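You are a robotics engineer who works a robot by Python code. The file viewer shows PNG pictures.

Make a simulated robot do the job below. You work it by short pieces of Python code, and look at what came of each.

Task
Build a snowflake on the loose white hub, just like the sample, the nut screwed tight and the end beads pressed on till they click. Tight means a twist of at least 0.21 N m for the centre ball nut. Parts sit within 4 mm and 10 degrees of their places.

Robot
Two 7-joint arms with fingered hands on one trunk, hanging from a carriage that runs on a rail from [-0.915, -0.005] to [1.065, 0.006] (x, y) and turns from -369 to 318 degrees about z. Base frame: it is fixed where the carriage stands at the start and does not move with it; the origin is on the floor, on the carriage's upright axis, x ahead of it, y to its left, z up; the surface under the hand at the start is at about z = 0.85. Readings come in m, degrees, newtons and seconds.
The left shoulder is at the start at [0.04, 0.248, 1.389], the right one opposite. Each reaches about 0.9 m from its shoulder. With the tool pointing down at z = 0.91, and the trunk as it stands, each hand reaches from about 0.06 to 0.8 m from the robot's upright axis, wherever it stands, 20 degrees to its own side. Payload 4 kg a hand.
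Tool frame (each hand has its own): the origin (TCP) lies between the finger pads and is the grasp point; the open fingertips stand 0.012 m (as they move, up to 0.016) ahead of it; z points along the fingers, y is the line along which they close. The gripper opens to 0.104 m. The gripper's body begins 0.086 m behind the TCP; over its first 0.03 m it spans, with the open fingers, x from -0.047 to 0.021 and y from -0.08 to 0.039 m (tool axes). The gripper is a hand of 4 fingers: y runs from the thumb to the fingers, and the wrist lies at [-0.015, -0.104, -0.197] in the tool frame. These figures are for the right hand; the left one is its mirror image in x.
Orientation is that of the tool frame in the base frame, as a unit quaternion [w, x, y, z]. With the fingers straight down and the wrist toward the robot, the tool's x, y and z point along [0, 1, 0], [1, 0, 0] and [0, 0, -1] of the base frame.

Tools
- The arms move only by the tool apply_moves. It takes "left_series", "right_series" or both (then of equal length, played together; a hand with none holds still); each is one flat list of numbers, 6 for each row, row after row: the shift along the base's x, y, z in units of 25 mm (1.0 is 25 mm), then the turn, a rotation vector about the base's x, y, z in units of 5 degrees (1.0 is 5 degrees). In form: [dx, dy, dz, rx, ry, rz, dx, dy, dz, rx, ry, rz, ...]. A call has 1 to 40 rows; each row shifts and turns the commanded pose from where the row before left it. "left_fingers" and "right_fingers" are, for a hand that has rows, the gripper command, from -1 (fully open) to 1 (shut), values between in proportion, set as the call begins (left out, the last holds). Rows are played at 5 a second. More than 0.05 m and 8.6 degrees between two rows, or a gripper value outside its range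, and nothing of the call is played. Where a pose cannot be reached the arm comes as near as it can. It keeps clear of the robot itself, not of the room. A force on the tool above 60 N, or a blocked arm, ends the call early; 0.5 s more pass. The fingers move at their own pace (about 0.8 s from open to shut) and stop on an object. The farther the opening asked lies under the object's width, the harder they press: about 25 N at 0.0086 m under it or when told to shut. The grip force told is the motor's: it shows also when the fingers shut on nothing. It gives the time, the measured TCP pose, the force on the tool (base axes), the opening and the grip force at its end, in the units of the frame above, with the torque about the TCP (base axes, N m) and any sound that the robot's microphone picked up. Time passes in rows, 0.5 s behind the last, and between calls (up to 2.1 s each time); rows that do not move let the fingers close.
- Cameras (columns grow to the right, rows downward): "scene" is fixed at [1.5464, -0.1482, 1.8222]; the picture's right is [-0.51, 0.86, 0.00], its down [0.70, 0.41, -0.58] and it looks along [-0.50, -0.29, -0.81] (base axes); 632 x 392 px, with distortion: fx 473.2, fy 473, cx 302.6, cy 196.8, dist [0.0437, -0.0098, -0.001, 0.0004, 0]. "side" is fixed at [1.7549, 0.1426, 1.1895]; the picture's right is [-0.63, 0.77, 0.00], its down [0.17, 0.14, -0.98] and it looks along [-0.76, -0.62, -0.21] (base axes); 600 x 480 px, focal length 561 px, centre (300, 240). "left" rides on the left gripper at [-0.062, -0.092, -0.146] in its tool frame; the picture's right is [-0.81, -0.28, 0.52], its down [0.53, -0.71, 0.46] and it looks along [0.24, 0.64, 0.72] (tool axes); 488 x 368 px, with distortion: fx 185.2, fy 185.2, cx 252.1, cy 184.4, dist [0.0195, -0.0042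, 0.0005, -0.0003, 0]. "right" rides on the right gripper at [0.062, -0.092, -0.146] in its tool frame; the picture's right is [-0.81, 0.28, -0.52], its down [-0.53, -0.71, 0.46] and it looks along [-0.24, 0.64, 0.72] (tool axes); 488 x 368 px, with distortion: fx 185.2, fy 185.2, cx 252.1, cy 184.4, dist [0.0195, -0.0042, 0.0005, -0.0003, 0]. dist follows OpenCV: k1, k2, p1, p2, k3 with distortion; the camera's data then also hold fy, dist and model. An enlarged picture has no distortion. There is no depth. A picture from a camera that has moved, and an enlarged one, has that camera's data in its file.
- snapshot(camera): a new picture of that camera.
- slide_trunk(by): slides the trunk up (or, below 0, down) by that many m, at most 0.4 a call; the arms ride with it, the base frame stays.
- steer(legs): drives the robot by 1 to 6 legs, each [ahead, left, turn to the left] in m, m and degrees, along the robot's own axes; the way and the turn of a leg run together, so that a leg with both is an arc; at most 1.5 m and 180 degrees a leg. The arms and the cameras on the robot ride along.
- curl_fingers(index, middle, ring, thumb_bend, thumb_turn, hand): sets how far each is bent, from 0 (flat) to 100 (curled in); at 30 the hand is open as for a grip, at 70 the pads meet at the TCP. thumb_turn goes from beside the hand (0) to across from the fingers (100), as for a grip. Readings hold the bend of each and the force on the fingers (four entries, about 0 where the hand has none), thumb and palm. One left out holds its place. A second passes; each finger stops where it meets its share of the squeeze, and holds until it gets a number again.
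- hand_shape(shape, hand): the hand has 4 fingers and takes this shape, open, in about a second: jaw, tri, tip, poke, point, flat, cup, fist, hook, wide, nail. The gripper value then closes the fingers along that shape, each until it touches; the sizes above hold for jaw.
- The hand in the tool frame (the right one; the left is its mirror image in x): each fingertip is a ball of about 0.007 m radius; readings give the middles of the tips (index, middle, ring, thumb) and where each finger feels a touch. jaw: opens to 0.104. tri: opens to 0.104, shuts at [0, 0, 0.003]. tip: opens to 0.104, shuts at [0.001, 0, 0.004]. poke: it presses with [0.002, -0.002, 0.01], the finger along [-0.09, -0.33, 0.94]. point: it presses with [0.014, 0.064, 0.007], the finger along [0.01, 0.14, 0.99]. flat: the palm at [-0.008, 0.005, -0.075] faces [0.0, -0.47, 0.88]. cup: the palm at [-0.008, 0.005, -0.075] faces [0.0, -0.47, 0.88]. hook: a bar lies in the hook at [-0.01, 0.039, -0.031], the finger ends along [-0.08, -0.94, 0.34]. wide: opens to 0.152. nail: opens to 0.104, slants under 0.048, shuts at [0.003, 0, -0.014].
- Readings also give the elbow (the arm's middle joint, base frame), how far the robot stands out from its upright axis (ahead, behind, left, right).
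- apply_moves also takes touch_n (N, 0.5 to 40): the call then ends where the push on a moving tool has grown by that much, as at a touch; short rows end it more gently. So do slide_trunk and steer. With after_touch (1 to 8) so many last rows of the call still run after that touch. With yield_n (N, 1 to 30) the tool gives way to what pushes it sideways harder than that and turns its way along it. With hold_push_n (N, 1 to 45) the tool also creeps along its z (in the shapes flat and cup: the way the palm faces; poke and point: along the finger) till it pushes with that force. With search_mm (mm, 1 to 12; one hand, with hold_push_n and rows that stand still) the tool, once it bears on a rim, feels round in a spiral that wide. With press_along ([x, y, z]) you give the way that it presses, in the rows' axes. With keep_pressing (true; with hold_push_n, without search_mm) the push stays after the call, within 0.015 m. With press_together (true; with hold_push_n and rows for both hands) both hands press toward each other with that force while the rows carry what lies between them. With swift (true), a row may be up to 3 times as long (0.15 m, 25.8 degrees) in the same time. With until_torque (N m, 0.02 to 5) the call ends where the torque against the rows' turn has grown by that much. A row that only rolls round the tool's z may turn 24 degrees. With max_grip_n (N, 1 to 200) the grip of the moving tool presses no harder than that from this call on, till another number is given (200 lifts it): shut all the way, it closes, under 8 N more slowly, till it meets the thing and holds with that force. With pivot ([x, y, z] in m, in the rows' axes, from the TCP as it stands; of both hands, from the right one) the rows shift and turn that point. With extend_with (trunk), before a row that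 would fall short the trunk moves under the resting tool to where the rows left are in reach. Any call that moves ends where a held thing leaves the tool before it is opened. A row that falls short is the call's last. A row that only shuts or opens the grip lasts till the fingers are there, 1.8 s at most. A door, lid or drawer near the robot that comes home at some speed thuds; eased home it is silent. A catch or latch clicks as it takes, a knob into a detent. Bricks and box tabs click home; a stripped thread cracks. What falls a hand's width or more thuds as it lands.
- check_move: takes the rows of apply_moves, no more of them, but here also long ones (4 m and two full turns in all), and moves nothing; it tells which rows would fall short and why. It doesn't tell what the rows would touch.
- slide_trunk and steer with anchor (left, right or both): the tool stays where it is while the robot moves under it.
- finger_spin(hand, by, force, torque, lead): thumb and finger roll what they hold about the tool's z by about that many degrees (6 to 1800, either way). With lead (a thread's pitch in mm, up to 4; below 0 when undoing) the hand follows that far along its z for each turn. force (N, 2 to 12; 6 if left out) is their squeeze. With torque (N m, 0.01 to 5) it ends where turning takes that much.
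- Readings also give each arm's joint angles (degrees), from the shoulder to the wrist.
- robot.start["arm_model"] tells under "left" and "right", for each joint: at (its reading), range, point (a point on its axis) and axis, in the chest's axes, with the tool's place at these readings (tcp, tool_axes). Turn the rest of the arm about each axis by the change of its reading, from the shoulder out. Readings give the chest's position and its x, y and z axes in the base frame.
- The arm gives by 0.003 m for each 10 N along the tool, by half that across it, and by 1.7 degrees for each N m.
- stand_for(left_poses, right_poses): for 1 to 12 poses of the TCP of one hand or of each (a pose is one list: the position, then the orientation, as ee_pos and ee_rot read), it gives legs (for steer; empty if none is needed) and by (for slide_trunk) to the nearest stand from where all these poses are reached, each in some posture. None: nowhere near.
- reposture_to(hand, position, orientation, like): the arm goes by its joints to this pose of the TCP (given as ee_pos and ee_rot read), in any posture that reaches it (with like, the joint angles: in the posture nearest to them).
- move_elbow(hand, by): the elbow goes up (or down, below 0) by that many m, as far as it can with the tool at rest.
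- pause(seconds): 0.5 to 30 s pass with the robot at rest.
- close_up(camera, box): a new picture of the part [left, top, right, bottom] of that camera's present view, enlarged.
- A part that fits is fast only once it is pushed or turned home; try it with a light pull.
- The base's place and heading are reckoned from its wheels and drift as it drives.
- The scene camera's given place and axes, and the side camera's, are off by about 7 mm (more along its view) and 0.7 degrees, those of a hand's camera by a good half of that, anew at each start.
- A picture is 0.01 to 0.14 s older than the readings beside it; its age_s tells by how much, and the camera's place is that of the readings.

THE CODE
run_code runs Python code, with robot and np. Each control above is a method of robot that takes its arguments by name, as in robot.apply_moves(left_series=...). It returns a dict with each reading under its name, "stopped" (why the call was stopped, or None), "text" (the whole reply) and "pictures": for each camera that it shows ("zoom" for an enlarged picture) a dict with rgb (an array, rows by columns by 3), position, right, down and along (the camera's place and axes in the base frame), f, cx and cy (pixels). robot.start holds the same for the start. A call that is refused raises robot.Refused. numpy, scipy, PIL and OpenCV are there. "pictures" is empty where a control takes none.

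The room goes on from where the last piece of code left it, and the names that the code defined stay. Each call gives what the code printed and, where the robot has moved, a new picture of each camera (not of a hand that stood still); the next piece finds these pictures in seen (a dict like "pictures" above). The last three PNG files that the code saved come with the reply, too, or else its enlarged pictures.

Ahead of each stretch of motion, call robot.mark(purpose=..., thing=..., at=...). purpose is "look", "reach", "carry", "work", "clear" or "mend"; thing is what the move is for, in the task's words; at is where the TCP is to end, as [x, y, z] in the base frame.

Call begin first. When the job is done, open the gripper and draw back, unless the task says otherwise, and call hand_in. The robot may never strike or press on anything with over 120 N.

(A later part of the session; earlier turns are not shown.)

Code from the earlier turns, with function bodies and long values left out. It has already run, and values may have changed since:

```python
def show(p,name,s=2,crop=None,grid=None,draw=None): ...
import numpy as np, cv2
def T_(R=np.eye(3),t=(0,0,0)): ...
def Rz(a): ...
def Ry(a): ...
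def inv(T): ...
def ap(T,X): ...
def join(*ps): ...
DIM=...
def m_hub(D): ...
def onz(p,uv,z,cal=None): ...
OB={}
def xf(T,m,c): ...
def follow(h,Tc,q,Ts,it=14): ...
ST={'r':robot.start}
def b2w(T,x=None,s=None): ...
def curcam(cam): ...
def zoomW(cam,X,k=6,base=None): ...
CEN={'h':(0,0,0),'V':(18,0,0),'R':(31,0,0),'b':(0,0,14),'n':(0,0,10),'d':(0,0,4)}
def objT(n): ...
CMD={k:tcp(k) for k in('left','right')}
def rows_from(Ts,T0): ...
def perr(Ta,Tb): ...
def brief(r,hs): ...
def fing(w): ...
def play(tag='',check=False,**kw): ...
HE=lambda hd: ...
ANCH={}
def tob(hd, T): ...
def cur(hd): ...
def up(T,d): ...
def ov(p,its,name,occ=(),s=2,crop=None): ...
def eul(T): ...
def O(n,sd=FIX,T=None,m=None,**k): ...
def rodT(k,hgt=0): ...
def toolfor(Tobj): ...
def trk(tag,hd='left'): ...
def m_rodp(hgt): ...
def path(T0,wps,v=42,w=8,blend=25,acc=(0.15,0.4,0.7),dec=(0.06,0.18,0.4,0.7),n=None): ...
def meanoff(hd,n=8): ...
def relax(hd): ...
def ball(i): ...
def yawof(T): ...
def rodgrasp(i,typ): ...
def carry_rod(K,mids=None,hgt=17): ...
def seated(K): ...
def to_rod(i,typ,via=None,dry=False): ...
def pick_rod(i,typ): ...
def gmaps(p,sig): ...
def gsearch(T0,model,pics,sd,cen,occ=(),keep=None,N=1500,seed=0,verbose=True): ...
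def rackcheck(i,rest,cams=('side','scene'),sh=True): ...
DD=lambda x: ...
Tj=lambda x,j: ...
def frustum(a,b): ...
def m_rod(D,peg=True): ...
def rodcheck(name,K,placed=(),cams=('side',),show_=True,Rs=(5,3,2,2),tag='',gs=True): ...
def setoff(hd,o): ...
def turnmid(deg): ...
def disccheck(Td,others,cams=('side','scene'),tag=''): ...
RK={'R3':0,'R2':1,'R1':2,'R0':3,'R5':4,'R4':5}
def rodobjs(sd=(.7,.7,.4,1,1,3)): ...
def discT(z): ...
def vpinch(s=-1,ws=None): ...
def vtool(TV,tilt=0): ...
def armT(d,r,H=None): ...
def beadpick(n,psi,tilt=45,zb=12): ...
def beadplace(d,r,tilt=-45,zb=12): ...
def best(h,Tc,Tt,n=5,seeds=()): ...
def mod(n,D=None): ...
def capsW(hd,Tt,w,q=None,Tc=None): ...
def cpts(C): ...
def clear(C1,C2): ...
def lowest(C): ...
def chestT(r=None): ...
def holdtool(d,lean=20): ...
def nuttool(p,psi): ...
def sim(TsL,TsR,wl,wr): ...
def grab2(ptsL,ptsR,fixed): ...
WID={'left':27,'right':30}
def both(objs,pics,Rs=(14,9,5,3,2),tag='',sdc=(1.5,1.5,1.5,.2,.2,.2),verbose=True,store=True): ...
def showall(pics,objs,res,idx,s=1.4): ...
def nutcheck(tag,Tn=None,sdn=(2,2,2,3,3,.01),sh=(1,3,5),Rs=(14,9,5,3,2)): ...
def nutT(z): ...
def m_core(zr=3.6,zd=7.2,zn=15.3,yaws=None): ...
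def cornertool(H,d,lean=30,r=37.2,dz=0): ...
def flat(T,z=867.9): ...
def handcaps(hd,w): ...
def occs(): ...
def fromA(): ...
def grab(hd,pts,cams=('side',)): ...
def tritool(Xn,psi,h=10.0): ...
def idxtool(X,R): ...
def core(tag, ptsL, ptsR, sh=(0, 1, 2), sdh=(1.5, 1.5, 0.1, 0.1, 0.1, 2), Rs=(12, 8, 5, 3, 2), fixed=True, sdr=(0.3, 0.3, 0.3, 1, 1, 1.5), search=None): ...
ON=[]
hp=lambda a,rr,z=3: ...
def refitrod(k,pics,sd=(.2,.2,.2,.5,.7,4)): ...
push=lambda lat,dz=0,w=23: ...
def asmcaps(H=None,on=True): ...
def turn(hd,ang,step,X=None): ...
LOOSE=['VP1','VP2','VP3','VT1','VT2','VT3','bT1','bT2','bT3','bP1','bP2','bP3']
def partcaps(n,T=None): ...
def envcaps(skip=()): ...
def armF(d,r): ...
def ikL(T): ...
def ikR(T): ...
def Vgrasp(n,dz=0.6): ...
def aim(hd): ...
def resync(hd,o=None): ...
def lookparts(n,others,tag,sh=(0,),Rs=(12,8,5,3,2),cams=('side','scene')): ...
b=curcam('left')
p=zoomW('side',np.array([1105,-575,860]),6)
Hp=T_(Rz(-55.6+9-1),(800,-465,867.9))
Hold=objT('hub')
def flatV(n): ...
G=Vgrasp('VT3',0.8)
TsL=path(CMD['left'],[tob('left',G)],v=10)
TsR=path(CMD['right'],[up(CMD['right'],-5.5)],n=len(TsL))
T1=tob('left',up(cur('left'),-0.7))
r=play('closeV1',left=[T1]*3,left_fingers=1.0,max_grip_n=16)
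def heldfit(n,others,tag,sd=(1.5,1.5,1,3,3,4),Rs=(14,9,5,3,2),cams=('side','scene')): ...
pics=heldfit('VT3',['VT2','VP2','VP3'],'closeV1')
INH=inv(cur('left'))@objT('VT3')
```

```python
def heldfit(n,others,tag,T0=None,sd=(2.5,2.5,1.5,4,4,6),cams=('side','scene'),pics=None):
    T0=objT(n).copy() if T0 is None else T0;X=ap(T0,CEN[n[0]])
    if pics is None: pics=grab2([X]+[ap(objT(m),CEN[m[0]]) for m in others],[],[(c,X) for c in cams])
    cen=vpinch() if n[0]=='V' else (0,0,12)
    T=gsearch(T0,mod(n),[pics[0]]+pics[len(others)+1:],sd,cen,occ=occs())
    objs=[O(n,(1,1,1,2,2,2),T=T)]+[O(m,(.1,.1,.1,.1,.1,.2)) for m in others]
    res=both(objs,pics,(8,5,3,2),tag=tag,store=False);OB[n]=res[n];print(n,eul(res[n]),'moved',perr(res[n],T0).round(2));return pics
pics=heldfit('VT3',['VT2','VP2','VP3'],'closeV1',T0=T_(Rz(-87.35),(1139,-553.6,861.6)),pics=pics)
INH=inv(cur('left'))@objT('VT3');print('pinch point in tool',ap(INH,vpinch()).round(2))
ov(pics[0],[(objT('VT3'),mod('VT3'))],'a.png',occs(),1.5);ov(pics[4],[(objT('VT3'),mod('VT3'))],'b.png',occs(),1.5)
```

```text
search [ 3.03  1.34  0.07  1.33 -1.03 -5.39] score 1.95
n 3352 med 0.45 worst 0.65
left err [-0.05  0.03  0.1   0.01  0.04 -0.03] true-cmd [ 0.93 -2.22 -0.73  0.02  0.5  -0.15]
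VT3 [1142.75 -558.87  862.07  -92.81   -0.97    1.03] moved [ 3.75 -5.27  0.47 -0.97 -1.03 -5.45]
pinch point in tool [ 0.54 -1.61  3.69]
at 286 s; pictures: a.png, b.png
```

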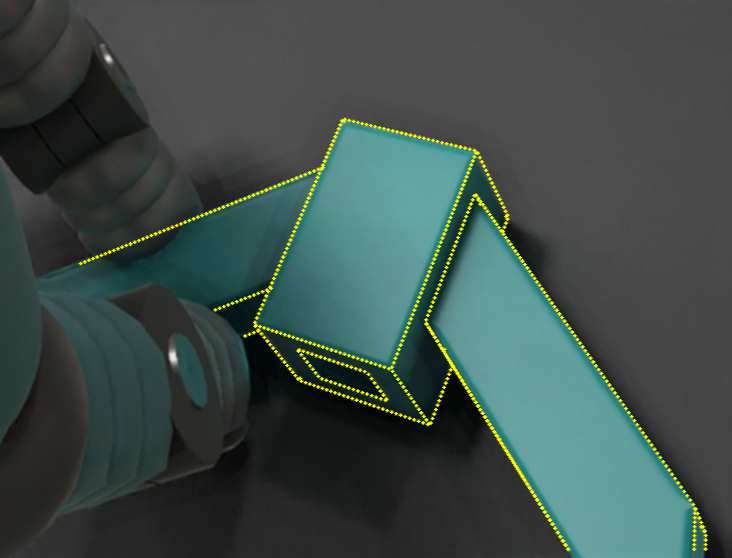

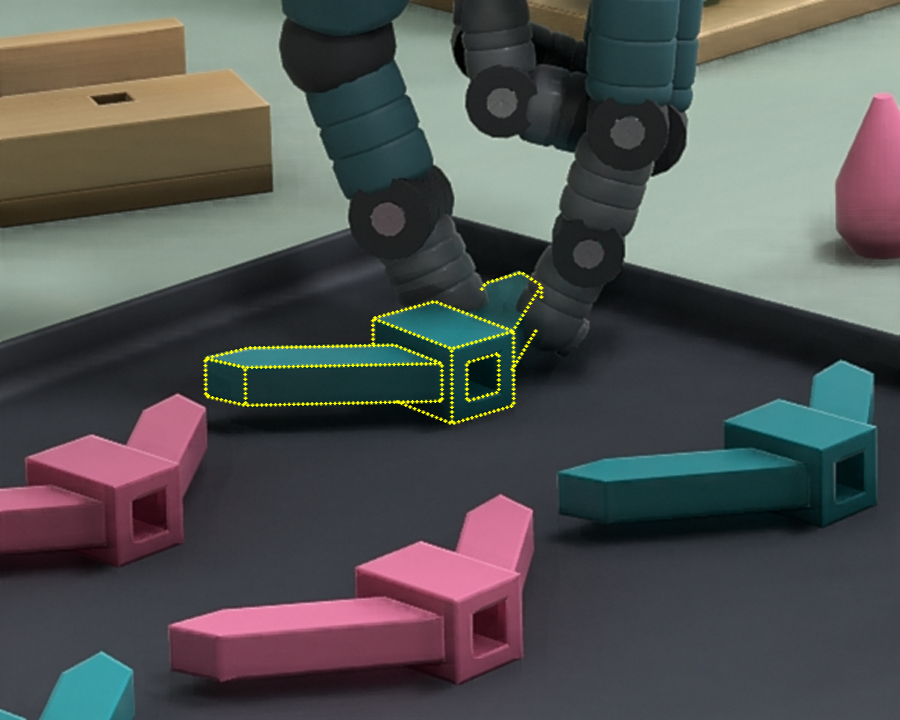

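```python
RN={k:n for n,k in RK.items()}
pics=core('pressed',[],[hp(0,70),hp(60,70),hp(120,70),hp(180,60)],sh=None,sdh=(1.5,1.5,.3,.5,.5,2),Rs=(14,9,5,3,2))
def rodF(k,x,y=0,z=0):
    # frame on rod k, x mm from its peg
    return objT(RN[k])@T_(t=(x,y,z))
def carry(tag,thing,wps,held=None,skip=(),go=True,w=None,**kw):
    TsL=path(CMD['left'],[tob('left',T) for T in wps],v=42,w=8,blend=25);w=WID['left'] if w is None else w
    Tc=chestT();oL=follow('left',Tc,ST['r']['left_joint angles'],TsL);CR=capsW('right',CMD['right'],29,ST['r']['right_joint angles'],Tc);env=envcaps(skip)+asmcaps()
    c1=[clear(capsW('left',T,w,o[0],Tc),CR)[0].item() for T,o in zip(TsL,oL)]
    c2=[clear(capsW('left',b2w(T),w)+(partcaps(held,b2w(T)@INH) if held else []),env)[0].item() for T in TsL]
    print(len(TsL),'rows; to right hand',min(c1),'margin',int(min(o[2] for o in oL)),'to things',c2);print('z',[int(b2w(T)[2,3]) for T in TsL])
    t=robot.check_move(left_series=rows_from(TsL,CMD['left']))['text'];print(t.split('\n')[0])
    if not go or 'every row is in reach' not in t: return TsL
    robot.mark(purpose='carry' if held else 'reach',thing=thing,at=(TsL[-1][:3,3]/1000).round(4).tolist())
    return play(tag,left=TsL,**kw)
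T0=cur('left');relax('left')
pre=rodF(0,83.5)@inv(INH);far=rodF(0,108,0,26)@inv(INH)
_=carry('carryV1','teal V piece',[up(T0,50),far,rodF(0,96,0,1)@inv(INH),pre],held='VT3',skip=['VT3'],go=False)
print(eul(pre))
```

```text
n 2600 med 0.3 worst 0.42
right err [ 1.2  -0.6   3.73 -0.16 -0.04 -0.02] true-cmd [ 0.5  -3.19  4.45 -0.87 -0.02 -0.05]
hub [ 801.31 -467.94  867.72  -53.26   -0.16   -0.29] nut [ 0.02  0.03 15.15] tips {0: [0.4, 0.2], 1: [-0.1, 0.7], 2: [-0.5, 1.1], 3: [0.1, 0.8], 4: [0.0, 0.0], 5: [-1.4, -0.1]}
12 rows; to right hand 69.6 margin 16 to things [11.3, 21.4, 47.3, 42.4, 16.8, 13.1, 16.2, 50.1, 23.6, 9.7, 2.6, 0.2]
z [873, 890, 914, 914, 911, 909, 907, 904, 892, 879, 877, 877]
every row is in reach
[ 859.06 -584.6   876.99  -98.79    8.5   177.26]
at 286 s; pictures: scene, side, 731_zoom.png, 733_zoom.png, 735_zoom.png
```

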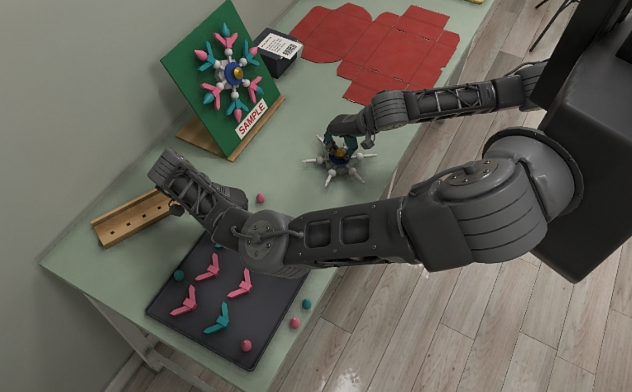

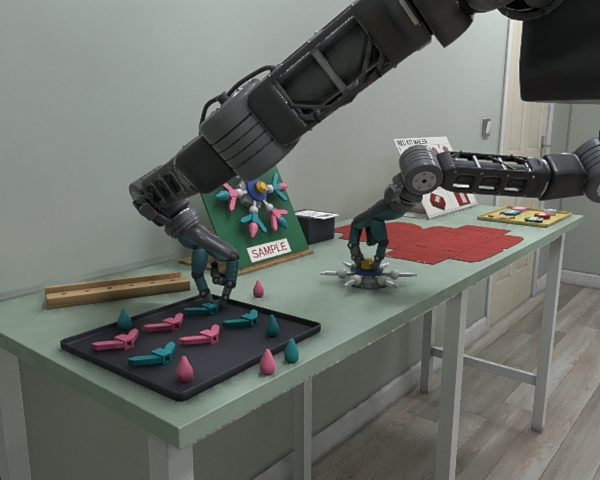

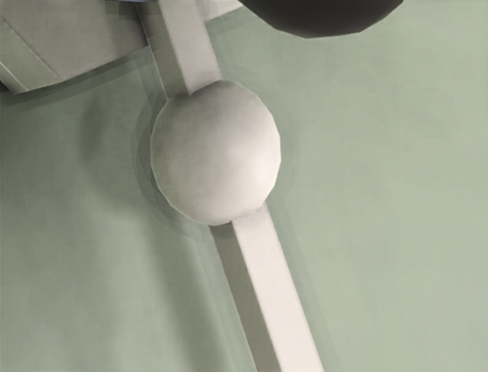

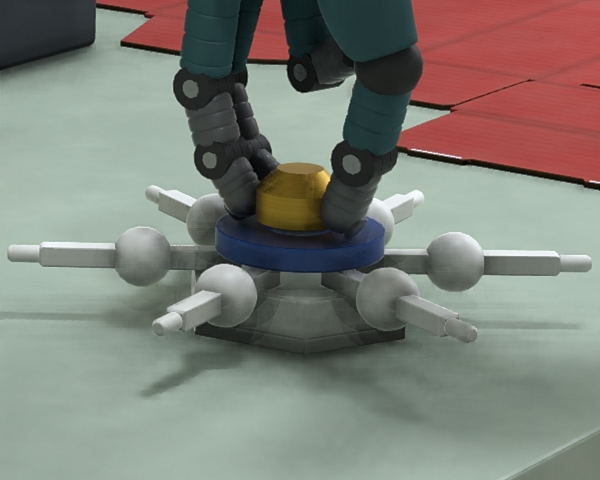

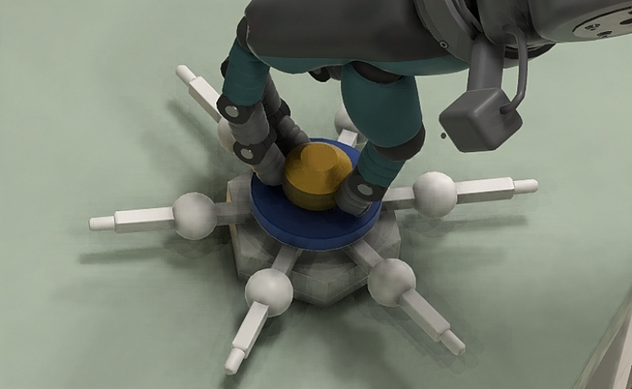

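```python
far=rodF(0,112,0,40)@inv(INH)
r=carry('carryV1','teal V piece',[up(T0,62),far,rodF(0,98,0,1)@inv(INH),pre],held='VT3',skip=['VT3'])
LOOSE.remove('VT3')
def asmmodel(rel): return lambda c:join(m_hub({**DIM,'sh':22})(c),*[xf(T,m_rod(DIM,False) if n[0]=='R' else mod(n),c) for n,T in rel.items()])
def mate(n,k,tag,T0=None,sd=(1.5,1.5,1.5,2.5,2.5,2.5),sh=(0,3,6),sdh=(1,1,.2,.3,.3,1.5),hs=None,sdr=(.3,.3,.3,.7,.7,1.2),Rs=(12,8,5,3,2)):
    # held part n and rod k, by all cameras
    global INH
    T0=cur('left')@INH if T0 is None else T0;X=ap(T0,CEN[n[0]]);H0=objT('hub');rel={m:inv(H0)@objT(m) for m in list(RK)+['disc','nut']+ON};a=60*k
    Xt=rodF(k,70)[:3,3];Xm=(Xt+X)/2
    pics=grab2([Xm,hp(a,45),hp(a+60,65)],[Xm,hp(a,50),hp((a+60) if (yawof(H0)+a+180)%360-180<-20 else a-60,65)],[('side',(Xm+hp(0,0))/2),('scene',(Xm+hp(0,0))/2)])
    M=asmmodel(rel)
    if hs: H0=gsearch(H0,M,pics[6:],hs,(0,0,0),occ=occs())
    objs=[O('A',sdh,T=H0,m=M),O(n,T=T0,ghost=True)];old=inv(cur('left'))@T0
    res=both(objs,pics,Rs,tag=tag,store=False,verbose=False);H=res['A'];OB['hub']=H.copy()
    for m,T in rel.items():OB[m]=H@T
    for p in pics:
        if p['cam'] in('left','right'):p['Twc']=cur(p['cam'])@HE(p['cam'])
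    sol=[ap(H,q) for q in M(np.array([100.,200,500]))[3]];cen=vpinch() if n[0]=='V' else (0,0,12)
    T=gsearch(cur('left')@old,mod(n),[pics[i] for i in(0,3,6,7)],sd,cen,occ=occs()+sol,N=900)
    objs=[O('hub',(.3,.3,.1,.15,.15,.4)),O('disc',(.3,.3,.2,.2,.2,.01)),O('nut',(.3,.3,.3,.3,.3,.01))]+rodobjs(sdr)+[O(m,(.4,.4,.4,1.5,1.5,1.5)) for m in ON]+[O(n,(1,1,1,2,2,2),T=T)]
    res=both(objs,pics,(7,5,3,2),tag=tag+'2');INH=inv(cur('left'))@OB[n]
    P=OB[n] if n[0]=='V' else OB[n]@T_(Ry(-90))
    e=inv(objT(RN[k]))@P
    if n[0]=='V': print(n,'on rod',k,'xyz, yaw pitch roll',eul(e))
    else: print(n,'on rod',k,'xyz',e[:3,3].round(2),'yaw,up',np.degrees(e[1:3,0]).round(2))
    print('hub',eul(OB['hub']),'rod in hub',eul(inv(rodT(k))@objT(RN[k])),'pinch in tool',ap(INH,cen).round(2))
    if sh: showall(pics,objs,res,sh)
    return pics
pics=mate('VT3',0,'preV1')
```

```text
13 rows; to right hand 69.6 margin 16 to things [11.2, 20.7, 44.9, 64.1, 35.5, 28.1, 27.2, 36.4, 46.3, 21.5, 9.5, 2.5, 0.2]
z [873, 889, 916, 927, 925, 923, 921, 919, 914, 892, 878, 877, 877]
every row is in reach
left W [ 857.8 -583.8  878.3] meas-cmd [-1.24 -1.27  0.8  -0.26  0.28  0.1 ] F [0.5, 0.4, -0.9] M [0.01, 0.01, -0.02] w 0.0057 g 16.1 ff [15.2, 0.0, 0.0, 0.0, 15.1, 0.0] elb [1.1542, -0.3507, 1.1419] q [42.4, 15.4, -39.3, 50.7, 76.7, -72.7, -69.4]
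t 289.1 chest [0.9397, 0.0052, 1.3592] stopped None ["left joints allow a turn about the tool's z of: [20.0, -180.0]"]
search [-0.78  0.08 -0.95 -0.18 -0.08  2.76] score 2.5
n 4933 med 0.3 worst 0.5
left err [-0.52  0.29 -0.68 -0.01  0.12 -0.01] true-cmd [-0.57 -2.16  0.27 -0.39  0.4   0.14]
right err [-0.07 -0.25 -0.3   0.02  0.07  0.02] true-cmd [ 0.25 -3.49  3.99 -0.73  0.21 -0.17]
VT3 on rod 0 xyz, yaw pitch roll [81.46 -1.68  0.31  2.61 -0.17 -0.8 ]
hub [ 801.3  -468.11  867.77  -53.06   -0.18   -0.17] rod in hub [-0.24  0.27 -0.01  0.14 -0.08 -0.57] pinch in tool [ 0.06 -1.51  3.97]
at 289 s; pictures: scene, left, side, a.png, b.png, c.png
```

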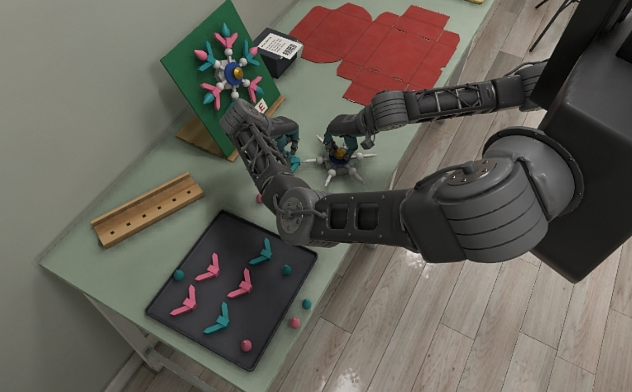

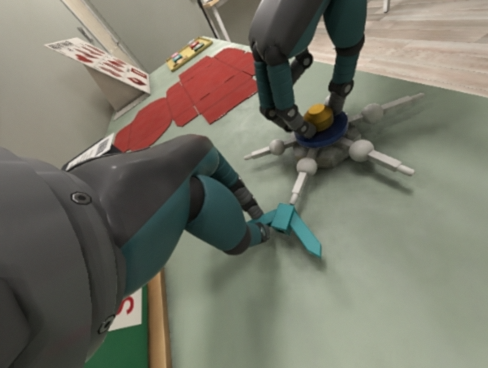

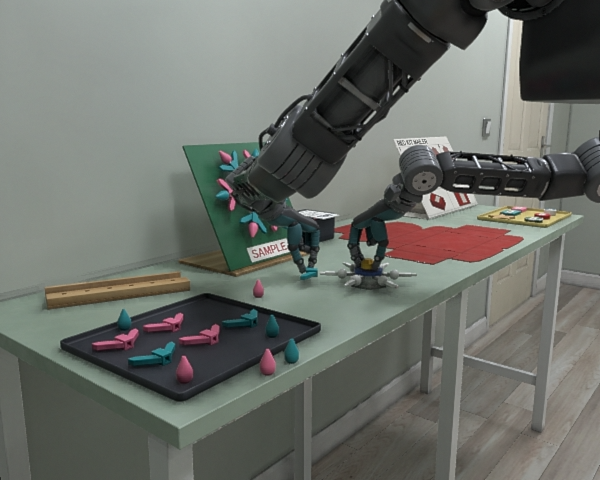

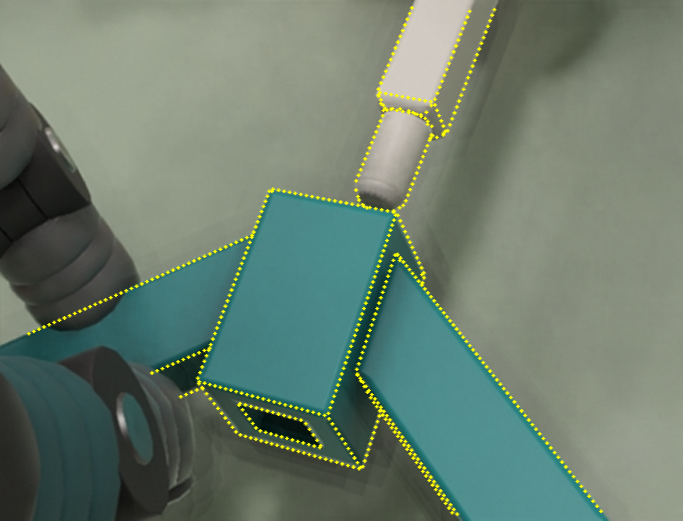

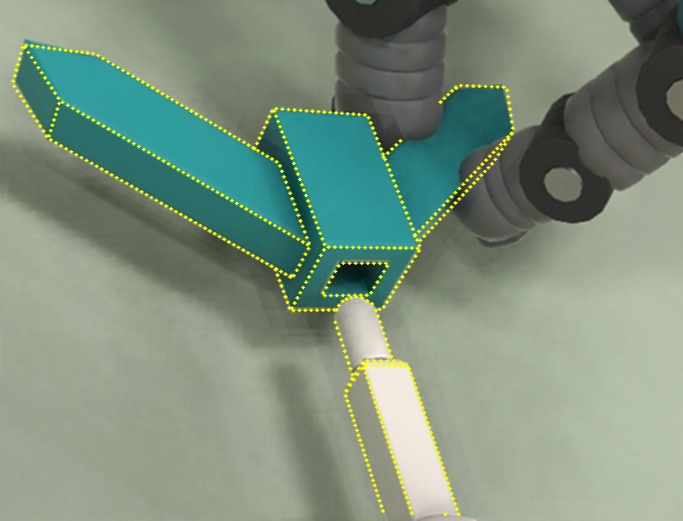

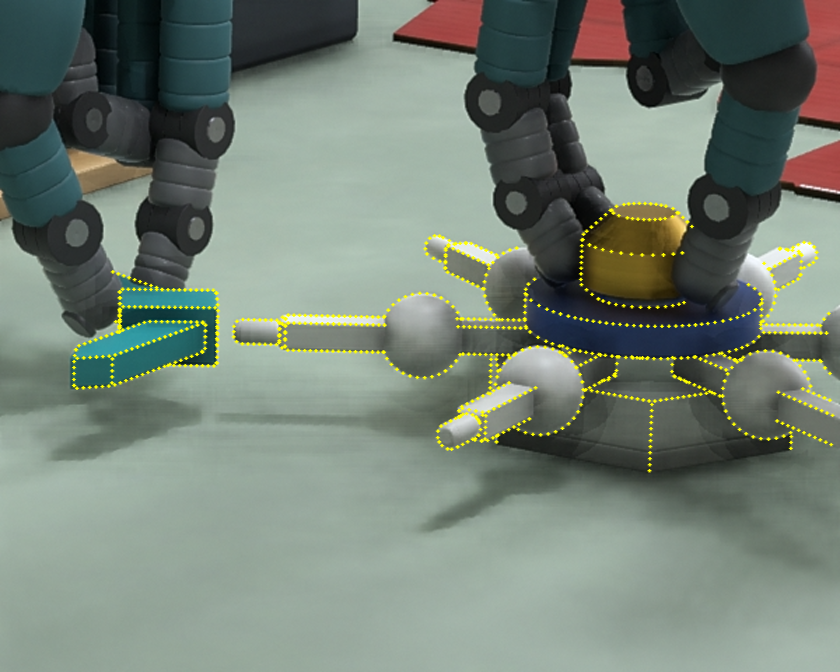

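```python
def slideV(n,k,tag,xe=40.5,tn=5):
    x0=(inv(objT(RN[k]))@objT(n))[0,3];xs=[min(x0-0.8,80.5),78.6,76.3,73.5];x=xs[-1]
    m=int(np.ceil((x-(xe+2))/4.8));xs+=list(np.linspace(x,xe+2,m+1)[1:])+[xe]
    TsL=[tob('left',rodF(k,x)@inv(INH)) for x in xs]
    robot.mark(purpose='carry',thing=('teal' if n[1]=='T' else 'pink')+' V piece',at=(TsL[-1][:3,3]/1000).round(4).tolist())
    r=play(tag,left=TsL,touch_n=tn);brief(r,('right',))
    if r['stopped']: resync('left')
    return r
r=slideV('VT3',0,'slideV1')
pics=mate('VT3',0,'onV1')
```

```text
left W [ 834.  -550.8  876.6] meas-cmd [-0.1  -2.17  0.05  0.01  0.3   0.12] F [-0.8, -0.3, 0.3] M [-0.04, 0.01, 0.01] w 0.0057 g 15.2 ff [15.3, 0.1, 0.0, 0.0, 15.0, 0.1] elb [1.1543, -0.3421, 1.1316] q [40.7, 15.3, -43.0, 56.2, 76.7, -72.4, -65.4]
t 291.8 chest [0.9397, 0.0051, 1.3589] stopped None ["left joints allow a turn about the tool's z of: [30.0, -130.0]"]
right W [ 801.7 -466.1  894.6] meas-cmd [ 0.4  -1.02  3.67 -0.49  0.09 -0.07] F [0.3, 0.6, 6.8] M [-0.03, 0.0, 0.03] w 0.0212 g 25.1 ff [10.5, 12.4, 0.1, 0.0, 23.2, 0.0] elb [0.5672, -0.0961, 1.0933] q [30.5, 18.4, -64.7, 97.0, 5.7, -71.3, 54.5]
t 291.8 chest [0.9397, 0.0051, 1.3589] stopped None ["left joints allow a turn about the tool's z of: [30.0, -130.0]"]
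search [-0.34 -0.08 -0.59  0.48  0.78  0.5 ] score 2.6
n 5148 med 0.3 worst 0.6
left err [-0.11  0.01 -0.2   0.11  0.02 -0.07] true-cmd [ 0.7  -1.85  0.43 -0.16  0.35  0.01]
right err [ 0.02 -0.08 -0.04  0.05 -0.01  0.05] true-cmd [ 0.89 -3.55  3.88 -0.74  0.21  0.  ]
VT3 on rod 0 xyz, yaw pitch roll [40.37  0.42  0.26 -0.09  0.85 -0.07]
hub [ 801.56 -468.34  867.84  -52.77   -0.21   -0.1 ] rod in hub [-0.32  0.27 -0.05  0.41 -0.15 -0.1 ] pinch in tool [ 0.   -1.38  4.27]
at 292 s; pictures: scene, left, side, a.png, b.png, c.png
```

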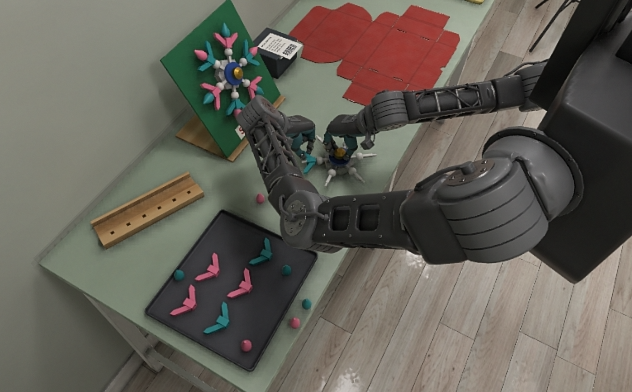

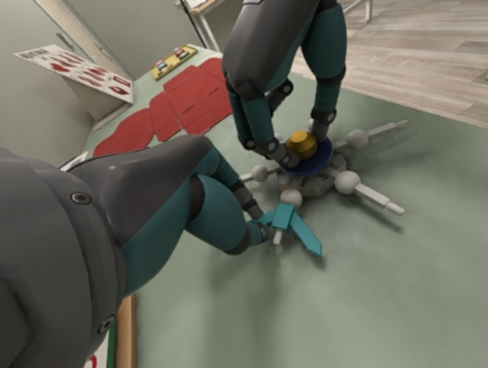

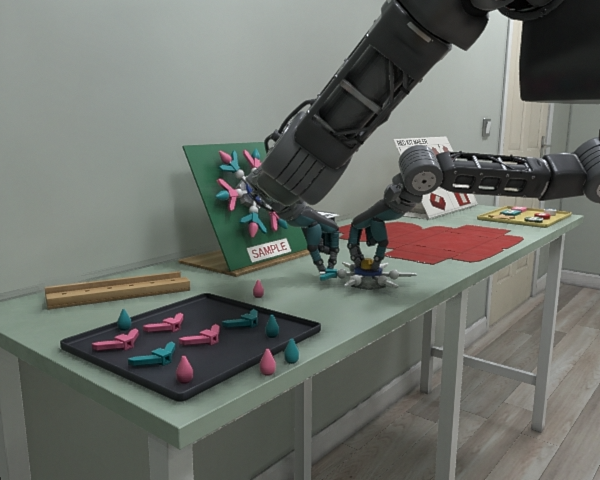

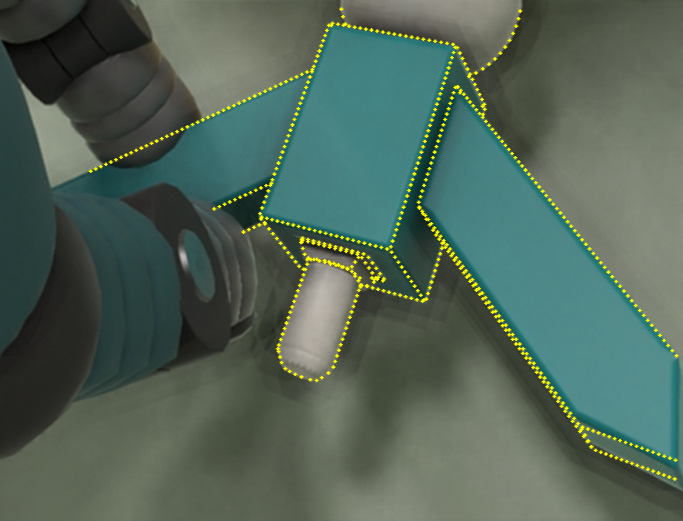

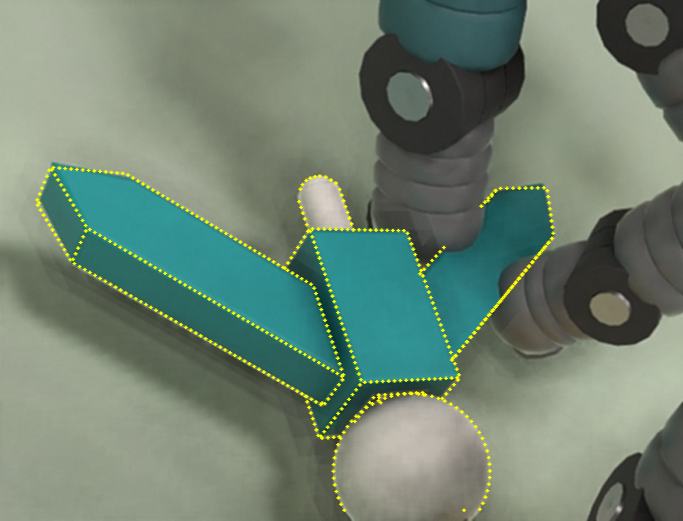

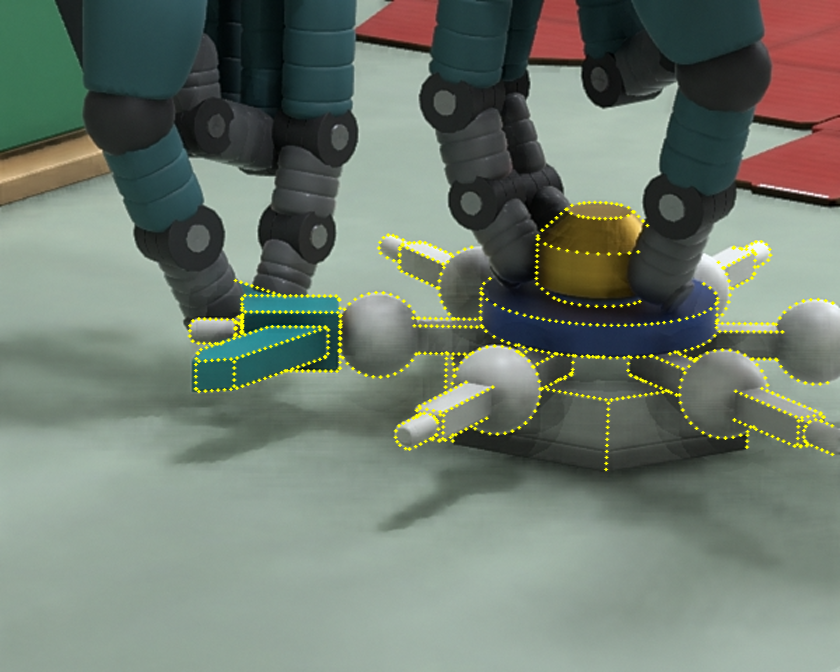

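```python
ON.append('VT3');ZB=12.3
def release_to(tag,thing,lift,wps,wopen,still=1,go=True,right=None,skip=(),vl=9):
    a=[CMD['left']]*still+path(CMD['left'],[tob('left',lift[0])],v=vl,acc=(.25,.6),dec=())
    relax('left');TsL=a+path(a[-1],[tob('left',T) for T in lift[1:]+wps],v=42,w=8,blend=25,acc=(.35,.6))
    Tc=chestT();oL=follow('left',Tc,ST['r']['left_joint angles'],TsL);env=envcaps(skip)+asmcaps()
    TsR=[CMD['right']] if right is None else right;n=max(len(TsL),len(TsR));TsR=TsR+[TsR[-1]]*(n-len(TsR));oR=follow('right',Tc,ST['r']['right_joint angles'],TsR)
    c1=[clear(capsW('left',T,wopen,o[0],Tc),capsW('right',U,29,p[0],Tc))[0].item() for T,o,U,p in zip(TsL,oL,TsR,oR)]
    c2=[clear(capsW('left',b2w(T),wopen),env)[0].item() for T in TsL]
    print(len(TsL),'rows; to right hand',min(c1),'margin',int(min(o[2] for o in oL)),'to things',c2);print('z',[int(b2w(T)[2,3]) for T in TsL],'low',[int(lowest(capsW('left',b2w(T),wopen,o[0],Tc))[0]) for T,o in zip(TsL,oL)])
    t=robot.check_move(left_series=rows_from(TsL,CMD['left']))['text'];print(t.split('\n')[0])
    if not go or 'every row is in reach' not in t: return TsL
    robot.mark(purpose='reach',thing=thing,at=(TsL[-1][:3,3]/1000).round(4).tolist());WID['left']=wopen
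    kw={} if right is None else {'right':TsR}
    return play(tag,left=TsL,left_fingers=fing(wopen),**kw)
T0=cur('left');A0=ANCH['left']
for psi in(-150,-165,-180):
    G=beadpick('bP3',psi,45,ZB);ANCH['left']=A0
    _=release_to('toB1','pink bead',[up(T0,14),T_(t=Rz(-53)@[14,0,0])@up(T0,42)],[up(G,55),up(G,30)],17,go=False)
ANCH['left']=A0
```

```text
18 rows; to right hand 29.1 margin 33 to things [-0.8, -0.4, 1.2, 6.1, 16.9, 29.5, 34.0, 36.0, 43.8, 54.3, 56.0, 42.8, 32.5, 27.4, 24.7, 13.7, 8.2, 6.6]
z [876, 878, 882, 890, 902, 918, 919, 919, 919, 919, 919, 919, 919, 919, 916, 904, 897, 894] low [864, 866, 871, 878, 890, 906, 907, 907, 907, 907, 907, 907, 908, 908, 905, 893, 886, 884]
every row is in reach
17 rows; to right hand 29.1 margin 33 to things [-0.8, -0.4, 1.2, 6.1, 16.9, 29.4, 34.3, 37.5, 48.0, 57.5, 45.9, 33.1, 26.5, 24.0, 14.0, 8.6, 7.0]
z [876, 878, 882, 890, 902, 917, 919, 919, 919, 919, 919, 919, 919, 916, 904, 897, 894] low [864, 866, 871, 878, 890, 906, 907, 907, 907, 907, 908, 908, 908, 905, 893, 886, 884]
every row is in reach
16 rows; to right hand 29.1 margin 35 to things [-0.8, -0.4, 1.2, 6.1, 17.3, 29.9, 34.3, 40.3, 51.8, 51.4, 35.1, 26.0, 23.8, 14.6, 9.0, 7.4]
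z [876, 878, 882, 890, 902, 918, 919, 919, 919, 919, 919, 919, 916, 904, 897, 894] low [864, 866, 871, 878, 891, 906, 907, 908, 908, 908, 908, 909, 906, 894, 886, 884]
every row is in reach
at 292 s; pictures: scene, side
```

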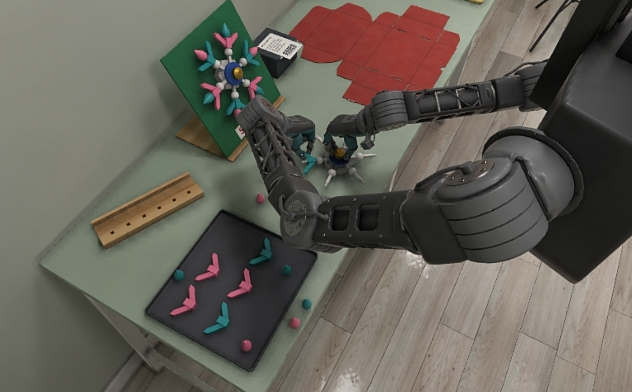

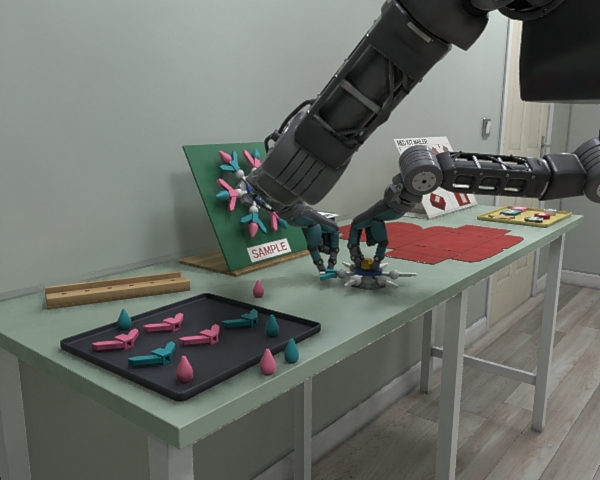

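```python
G=beadpick('bP3',-165,45,ZB);ANCH['left']=A0
r=release_to('toB1','pink bead',[up(T0,14),T_(t=Rz(-53)@[14,0,0])@up(T0,42)],[up(G,55),up(G,30)],17)
X=objT('bP3')[:3,3]+[0,0,14]
pics=grab2([X],[X,hp(0,85)],[('side',X),('scene',X)])
objs=[O('bP3',(1,1,.1,.1,.1,.01)),O('VT3',(.5,.5,.5,1,1,1)),O(RN[0],(.3,.3,.3,.3,.3,.3),m=m_rod(DIM,False))]
T0=objT('bP3').copy();res=both(objs,pics,(14,9,5,3,2),tag='hovB1');print(eul(OB['bP3']),perr(OB['bP3'],T0).round(2),eul(inv(objT(RN[0]))@objT('VT3')))
showall(pics,objs,res,(0,2,3))
```

```text
17 rows; to right hand 29.1 margin 33 to things [-0.8, -0.4, 1.2, 6.1, 16.9, 29.4, 34.3, 37.5, 48.0, 57.5, 45.9, 33.1, 26.5, 24.0, 14.0, 8.6, 7.0]
z [876, 878, 882, 890, 902, 917, 919, 919, 919, 919, 919, 919, 919, 916, 904, 897, 894] low [864, 866, 871, 878, 890, 906, 907, 907, 907, 907, 908, 908, 908, 905, 893, 886, 884]
every row is in reach
left W [1008.6 -578.1  895. ] meas-cmd [-0.76 -1.62  0.09 -0.31  0.05 -0.34] F [-0.6, -0.3, 0.4] M [-0.01, 0.05, 0.0] w 0.0161 g 0.0 ff [0.0, 0.0, 0.0, 0.0, 0.0, 0.1] elb [1.3442, -0.1967, 1.1021] q [-0.7, 40.2, -29.5, 107.4, 5.0, -34.6, -23.7]
t 296.1 chest [0.9398, 0.0052, 1.3589] stopped None ["left joints allow a turn about the tool's z of: [230.0, -50.0]"]
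n 891 med 0.41 worst 0.73
left err [ 1.24  0.55  0.76 -0.04 -0.07  0.04] true-cmd [ 1.71 -1.37  0.55 -0.26  0.19  0.08]
right err [ 1.28  0.95  0.28  0.1   0.   -0.14] true-cmd [ 2.17 -2.6   4.16 -0.64  0.21 -0.13]
[1010.86 -580.12  850.03    0.      0.02   -0.  ] [ 0.89  0.76  0.03 -0.    0.02 -0.  ] [40.44 -0.23 -0.29 -0.91  0.34 -0.17]
at 296 s; pictures: scene, left, side, a.png, b.png, c.png
```

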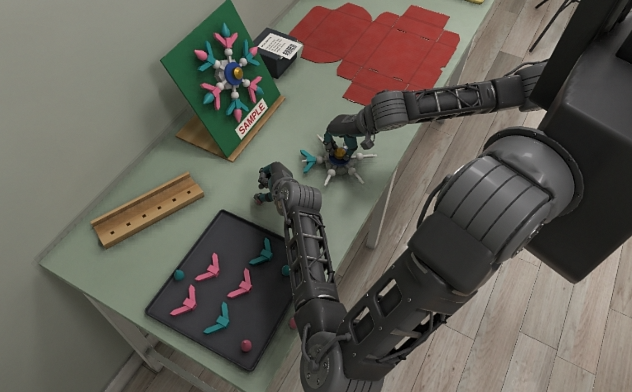

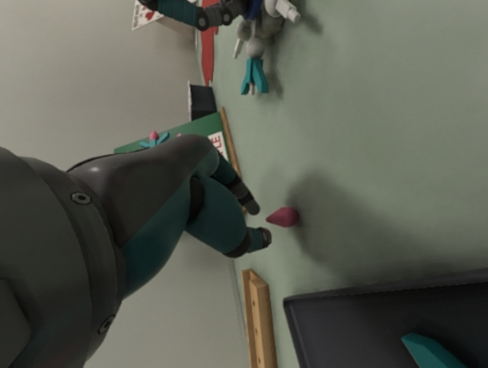

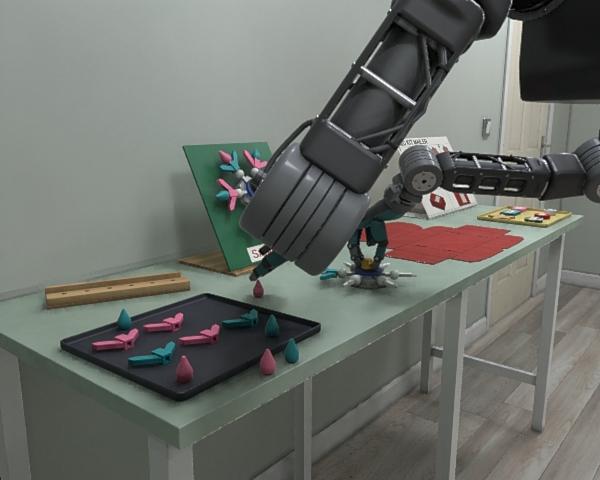

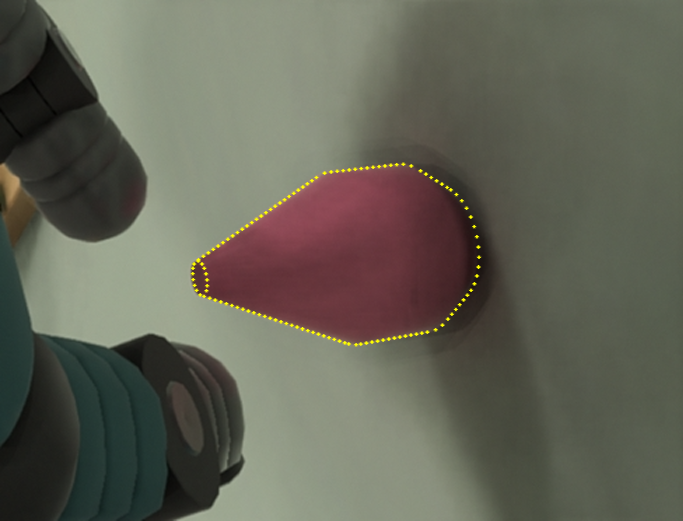

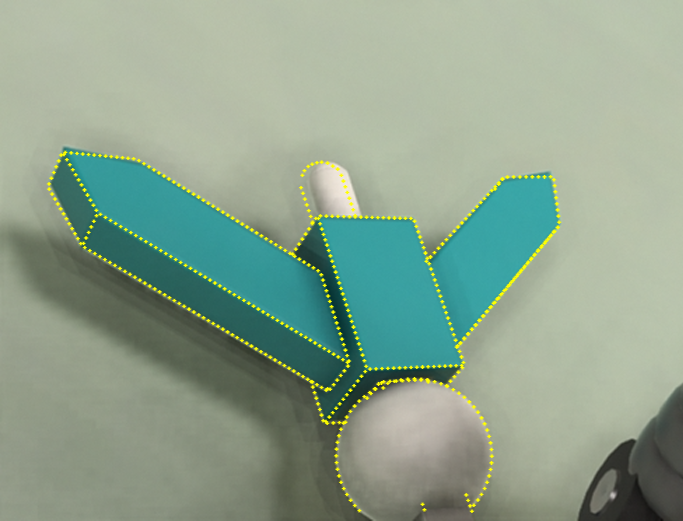

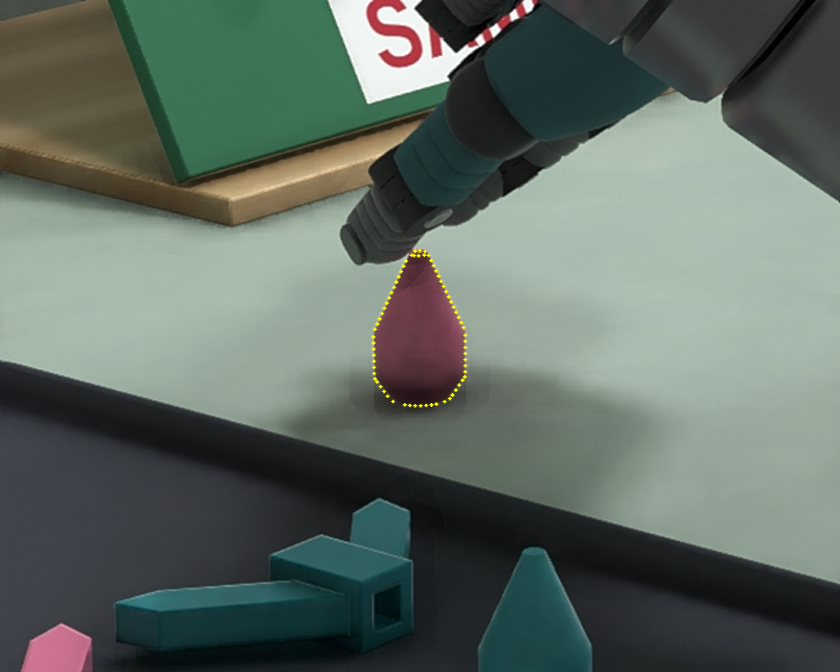

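```python
def upright(n,z=None):
    T=objT(n);OB[n]=T_(t=[T[0,3],T[1,3],T[2,3] if z is None else z])
upright('bP3',850.0);G=beadpick('bP3',-165,45,ZB)
TsL=path(CMD['left'],[tob('left',G)],v=11)
robot.mark(purpose='reach',thing='pink bead',at=(TsL[-1][:3,3]/1000).round(4).tolist())
r=play('downB1',left=TsL,left_fingers=fing(31));WID['left']=31;print(r['left_fingertips'],r.get('left_touch'))
def lookbead(n,tag,others=(),sh=(0,1),sdn=.4):
    X=objT(n)[:3,3]+[0,0,14];pics=grab2([X]+[ap(objT(m),CEN[m[0]]) for m in others],[],[('side',X),('scene',X)])
    objs=[O(n,(sdn,sdn,.1,.1,.1,.01))]+[O(m,(.15,.15,.1,.1,.1,.2)) for m in others];T0=objT(n).copy();res=both(objs,pics,(14,9,5,3,2),tag=tag);upright(n,T0[2,3])
    print(n,'moved',perr(OB[n],T0)[:3].round(2));tp=np.array(ST['r']['left_fingertips'])[[0,3]]*1000
    Q=T_(Rz(yawof(cur('left')@T_(Rz(90)))+90),OB[n][:3,3]);print('tips from the bead base (lean way, pinch way, up)',ap(inv(Q)@cur('left'),tp).round(1).tolist())
    if sh: showall(pics,objs,res,sh)
    return pics
pics=lookbead('bP3','downB1')
```

```text
left W [1008.8 -577.7  865.1] meas-cmd [-0.22 -1.41  0.99 -0.35 -0.02 -0.3 ] F [0.5, 0.6, -0.4] M [-0.05, -0.01, 0.01] w 0.0288 g 0.0 ff [0.0, 0.0, 0.1, 0.0, 0.0, 0.0] elb [1.3334, -0.1909, 1.0925] q [-0.9, 37.6, -30.2, 102.3, 2.6, -30.7, -23.7]
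t 297.8 chest [0.9398, 0.0052, 1.3589] stopped None ["left joints allow a turn about the tool's z of: [230.0, -40.0]"]
[[0.0004, 0.0219, 0.0045], [0.0084, -0.0044, -0.0473], [0.0247, -0.0066, -0.0561], [-0.0002, -0.0241, 0.0023]] None
n 122 med 0.37 worst 0.15
left err [-0.43  0.12  1.09 -0.05  0.   -0.02] true-cmd [ 1.28 -1.24  1.64 -0.31  0.19  0.06]
bP3 moved [-0.12 -0.23  0.  ]
tips from the bead base (lean way, pinch way, up) [[0.6, -21.6, 12.9], [-1.3, 24.4, 14.0]]
at 298 s; pictures: scene, left, side, a.png, b.png
```

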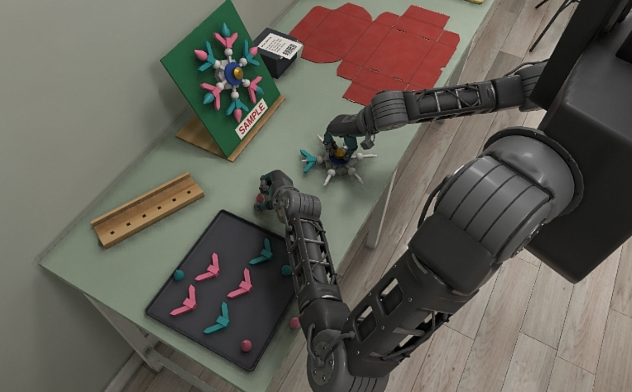

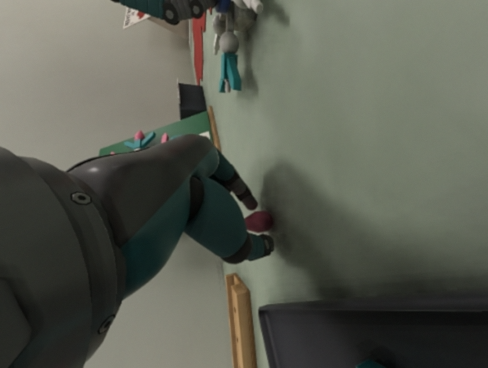

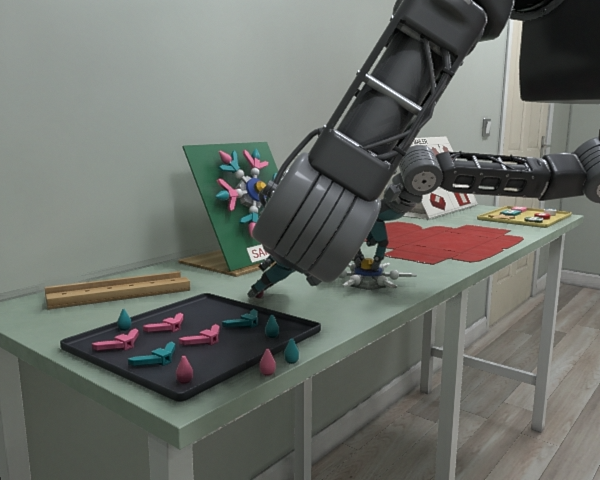

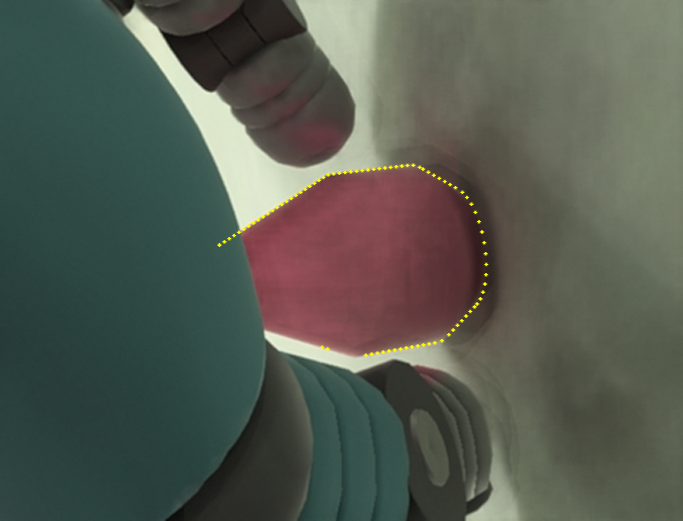

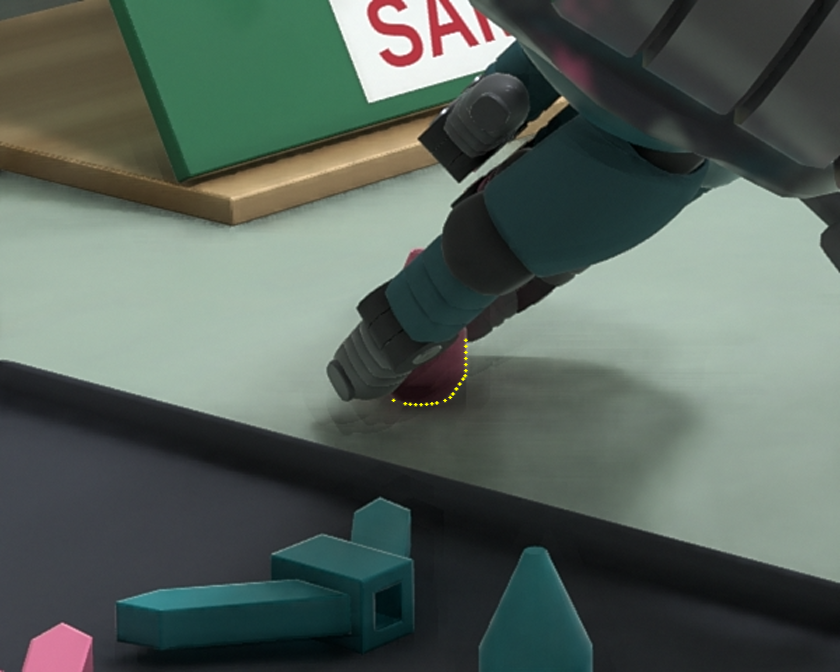

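```python
T0=cur('left');T1=tob('left',T_(t=T0[:3,1]*0.9+Rz(-75)@[0.3,0,0]+[0,0,-2.0])@T0)
r=play('trimB1',left=[T1])
r=play('closeB1',left=[T1]*3,left_fingers=1.0,max_grip_n=20);WID['left']=20;print(r['left_fingertips'],r.get('left_touch'))
pics=heldfit('bP3',[],'closeB1',sd=(1.5,1.5,.7,4,4,.01))
INH=inv(cur('left'))@objT('bP3');print('pinch point in tool',ap(INH,(0,0,12)).round(2),'axis',INH[:3,2].round(3))
ov(pics[0],[(objT('bP3'),mod('bP3'))],'a.png',occs(),1.5);ov(pics[1],[(objT('bP3'),mod('bP3'))],'b.png',occs(),1.5);ov(pics[2],[(objT('bP3'),mod('bP3'))],'c.png',occs(),1.5)
```

```text
left W [1007.8 -578.4  863.5] meas-cmd [-0.42 -1.59  1.39 -0.35 -0.02 -0.3 ] F [0.5, 0.2, -0.1] M [-0.01, -0.01, 0.0] w 0.0288 g 0.0 ff [0.0, 0.0, 0.1, 0.0, 0.0, 0.0] elb [1.3305, -0.1917, 1.0901] q [-0.6, 37.2, -30.4, 101.8, 2.5, -30.4, -23.8]
t 298.3 chest [0.9397, 0.0051, 1.3589] stopped None ["left joints allow a turn about the tool's z of: [230.0, -40.0]"]
left W [1007.9 -578.4  863.7] meas-cmd [-0.32 -1.59  1.59 -0.35 -0.02 -0.3 ] F [-0.4, -1.2, 1.5] M [-0.01, 0.02, -0.03] w 0.0138 g 19.4 ff [19.1, 0.0, 0.0, 0.0, 18.8, 0.1] elb [1.3305, -0.1917, 1.0901] q [-0.6, 37.3, -30.4, 101.8, 2.5, -30.4, -23.8]
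t 300.0 chest [0.9397, 0.0051, 1.3589] stopped None ["left joints allow a turn about the tool's z of: [230.0, -40.0]"]
[[-0.0025, 0.0139, 0.0034], [0.0088, -0.0042, -0.0548], [0.0246, -0.0054, -0.0629], [0.0, -0.0156, 0.002]] [[-0.0021, 0.0093, 0.0032], None, None, [0.0, -0.0097, 0.002]]
search [-2.55  0.78  0.67  0.87 -3.99 -0.  ] score 2.15
n 93 med 0.2 worst 0.13
left err [-0.17  0.17  0.38 -0.02 -0.   -0.01] true-cmd [ 1.11 -1.07  2.02 -0.32  0.19  0.04]
bP3 [1008.66 -579.32  850.87   -0.02   -3.31    1.21] moved [-2.08  1.03  0.87  1.21 -3.31  0.02]
pinch point in tool [-0.04  1.75  1.83] axis [ 0.71   0.061 -0.701]
at 300 s; pictures: scene, left, side, a.png, b.png, c.png
```

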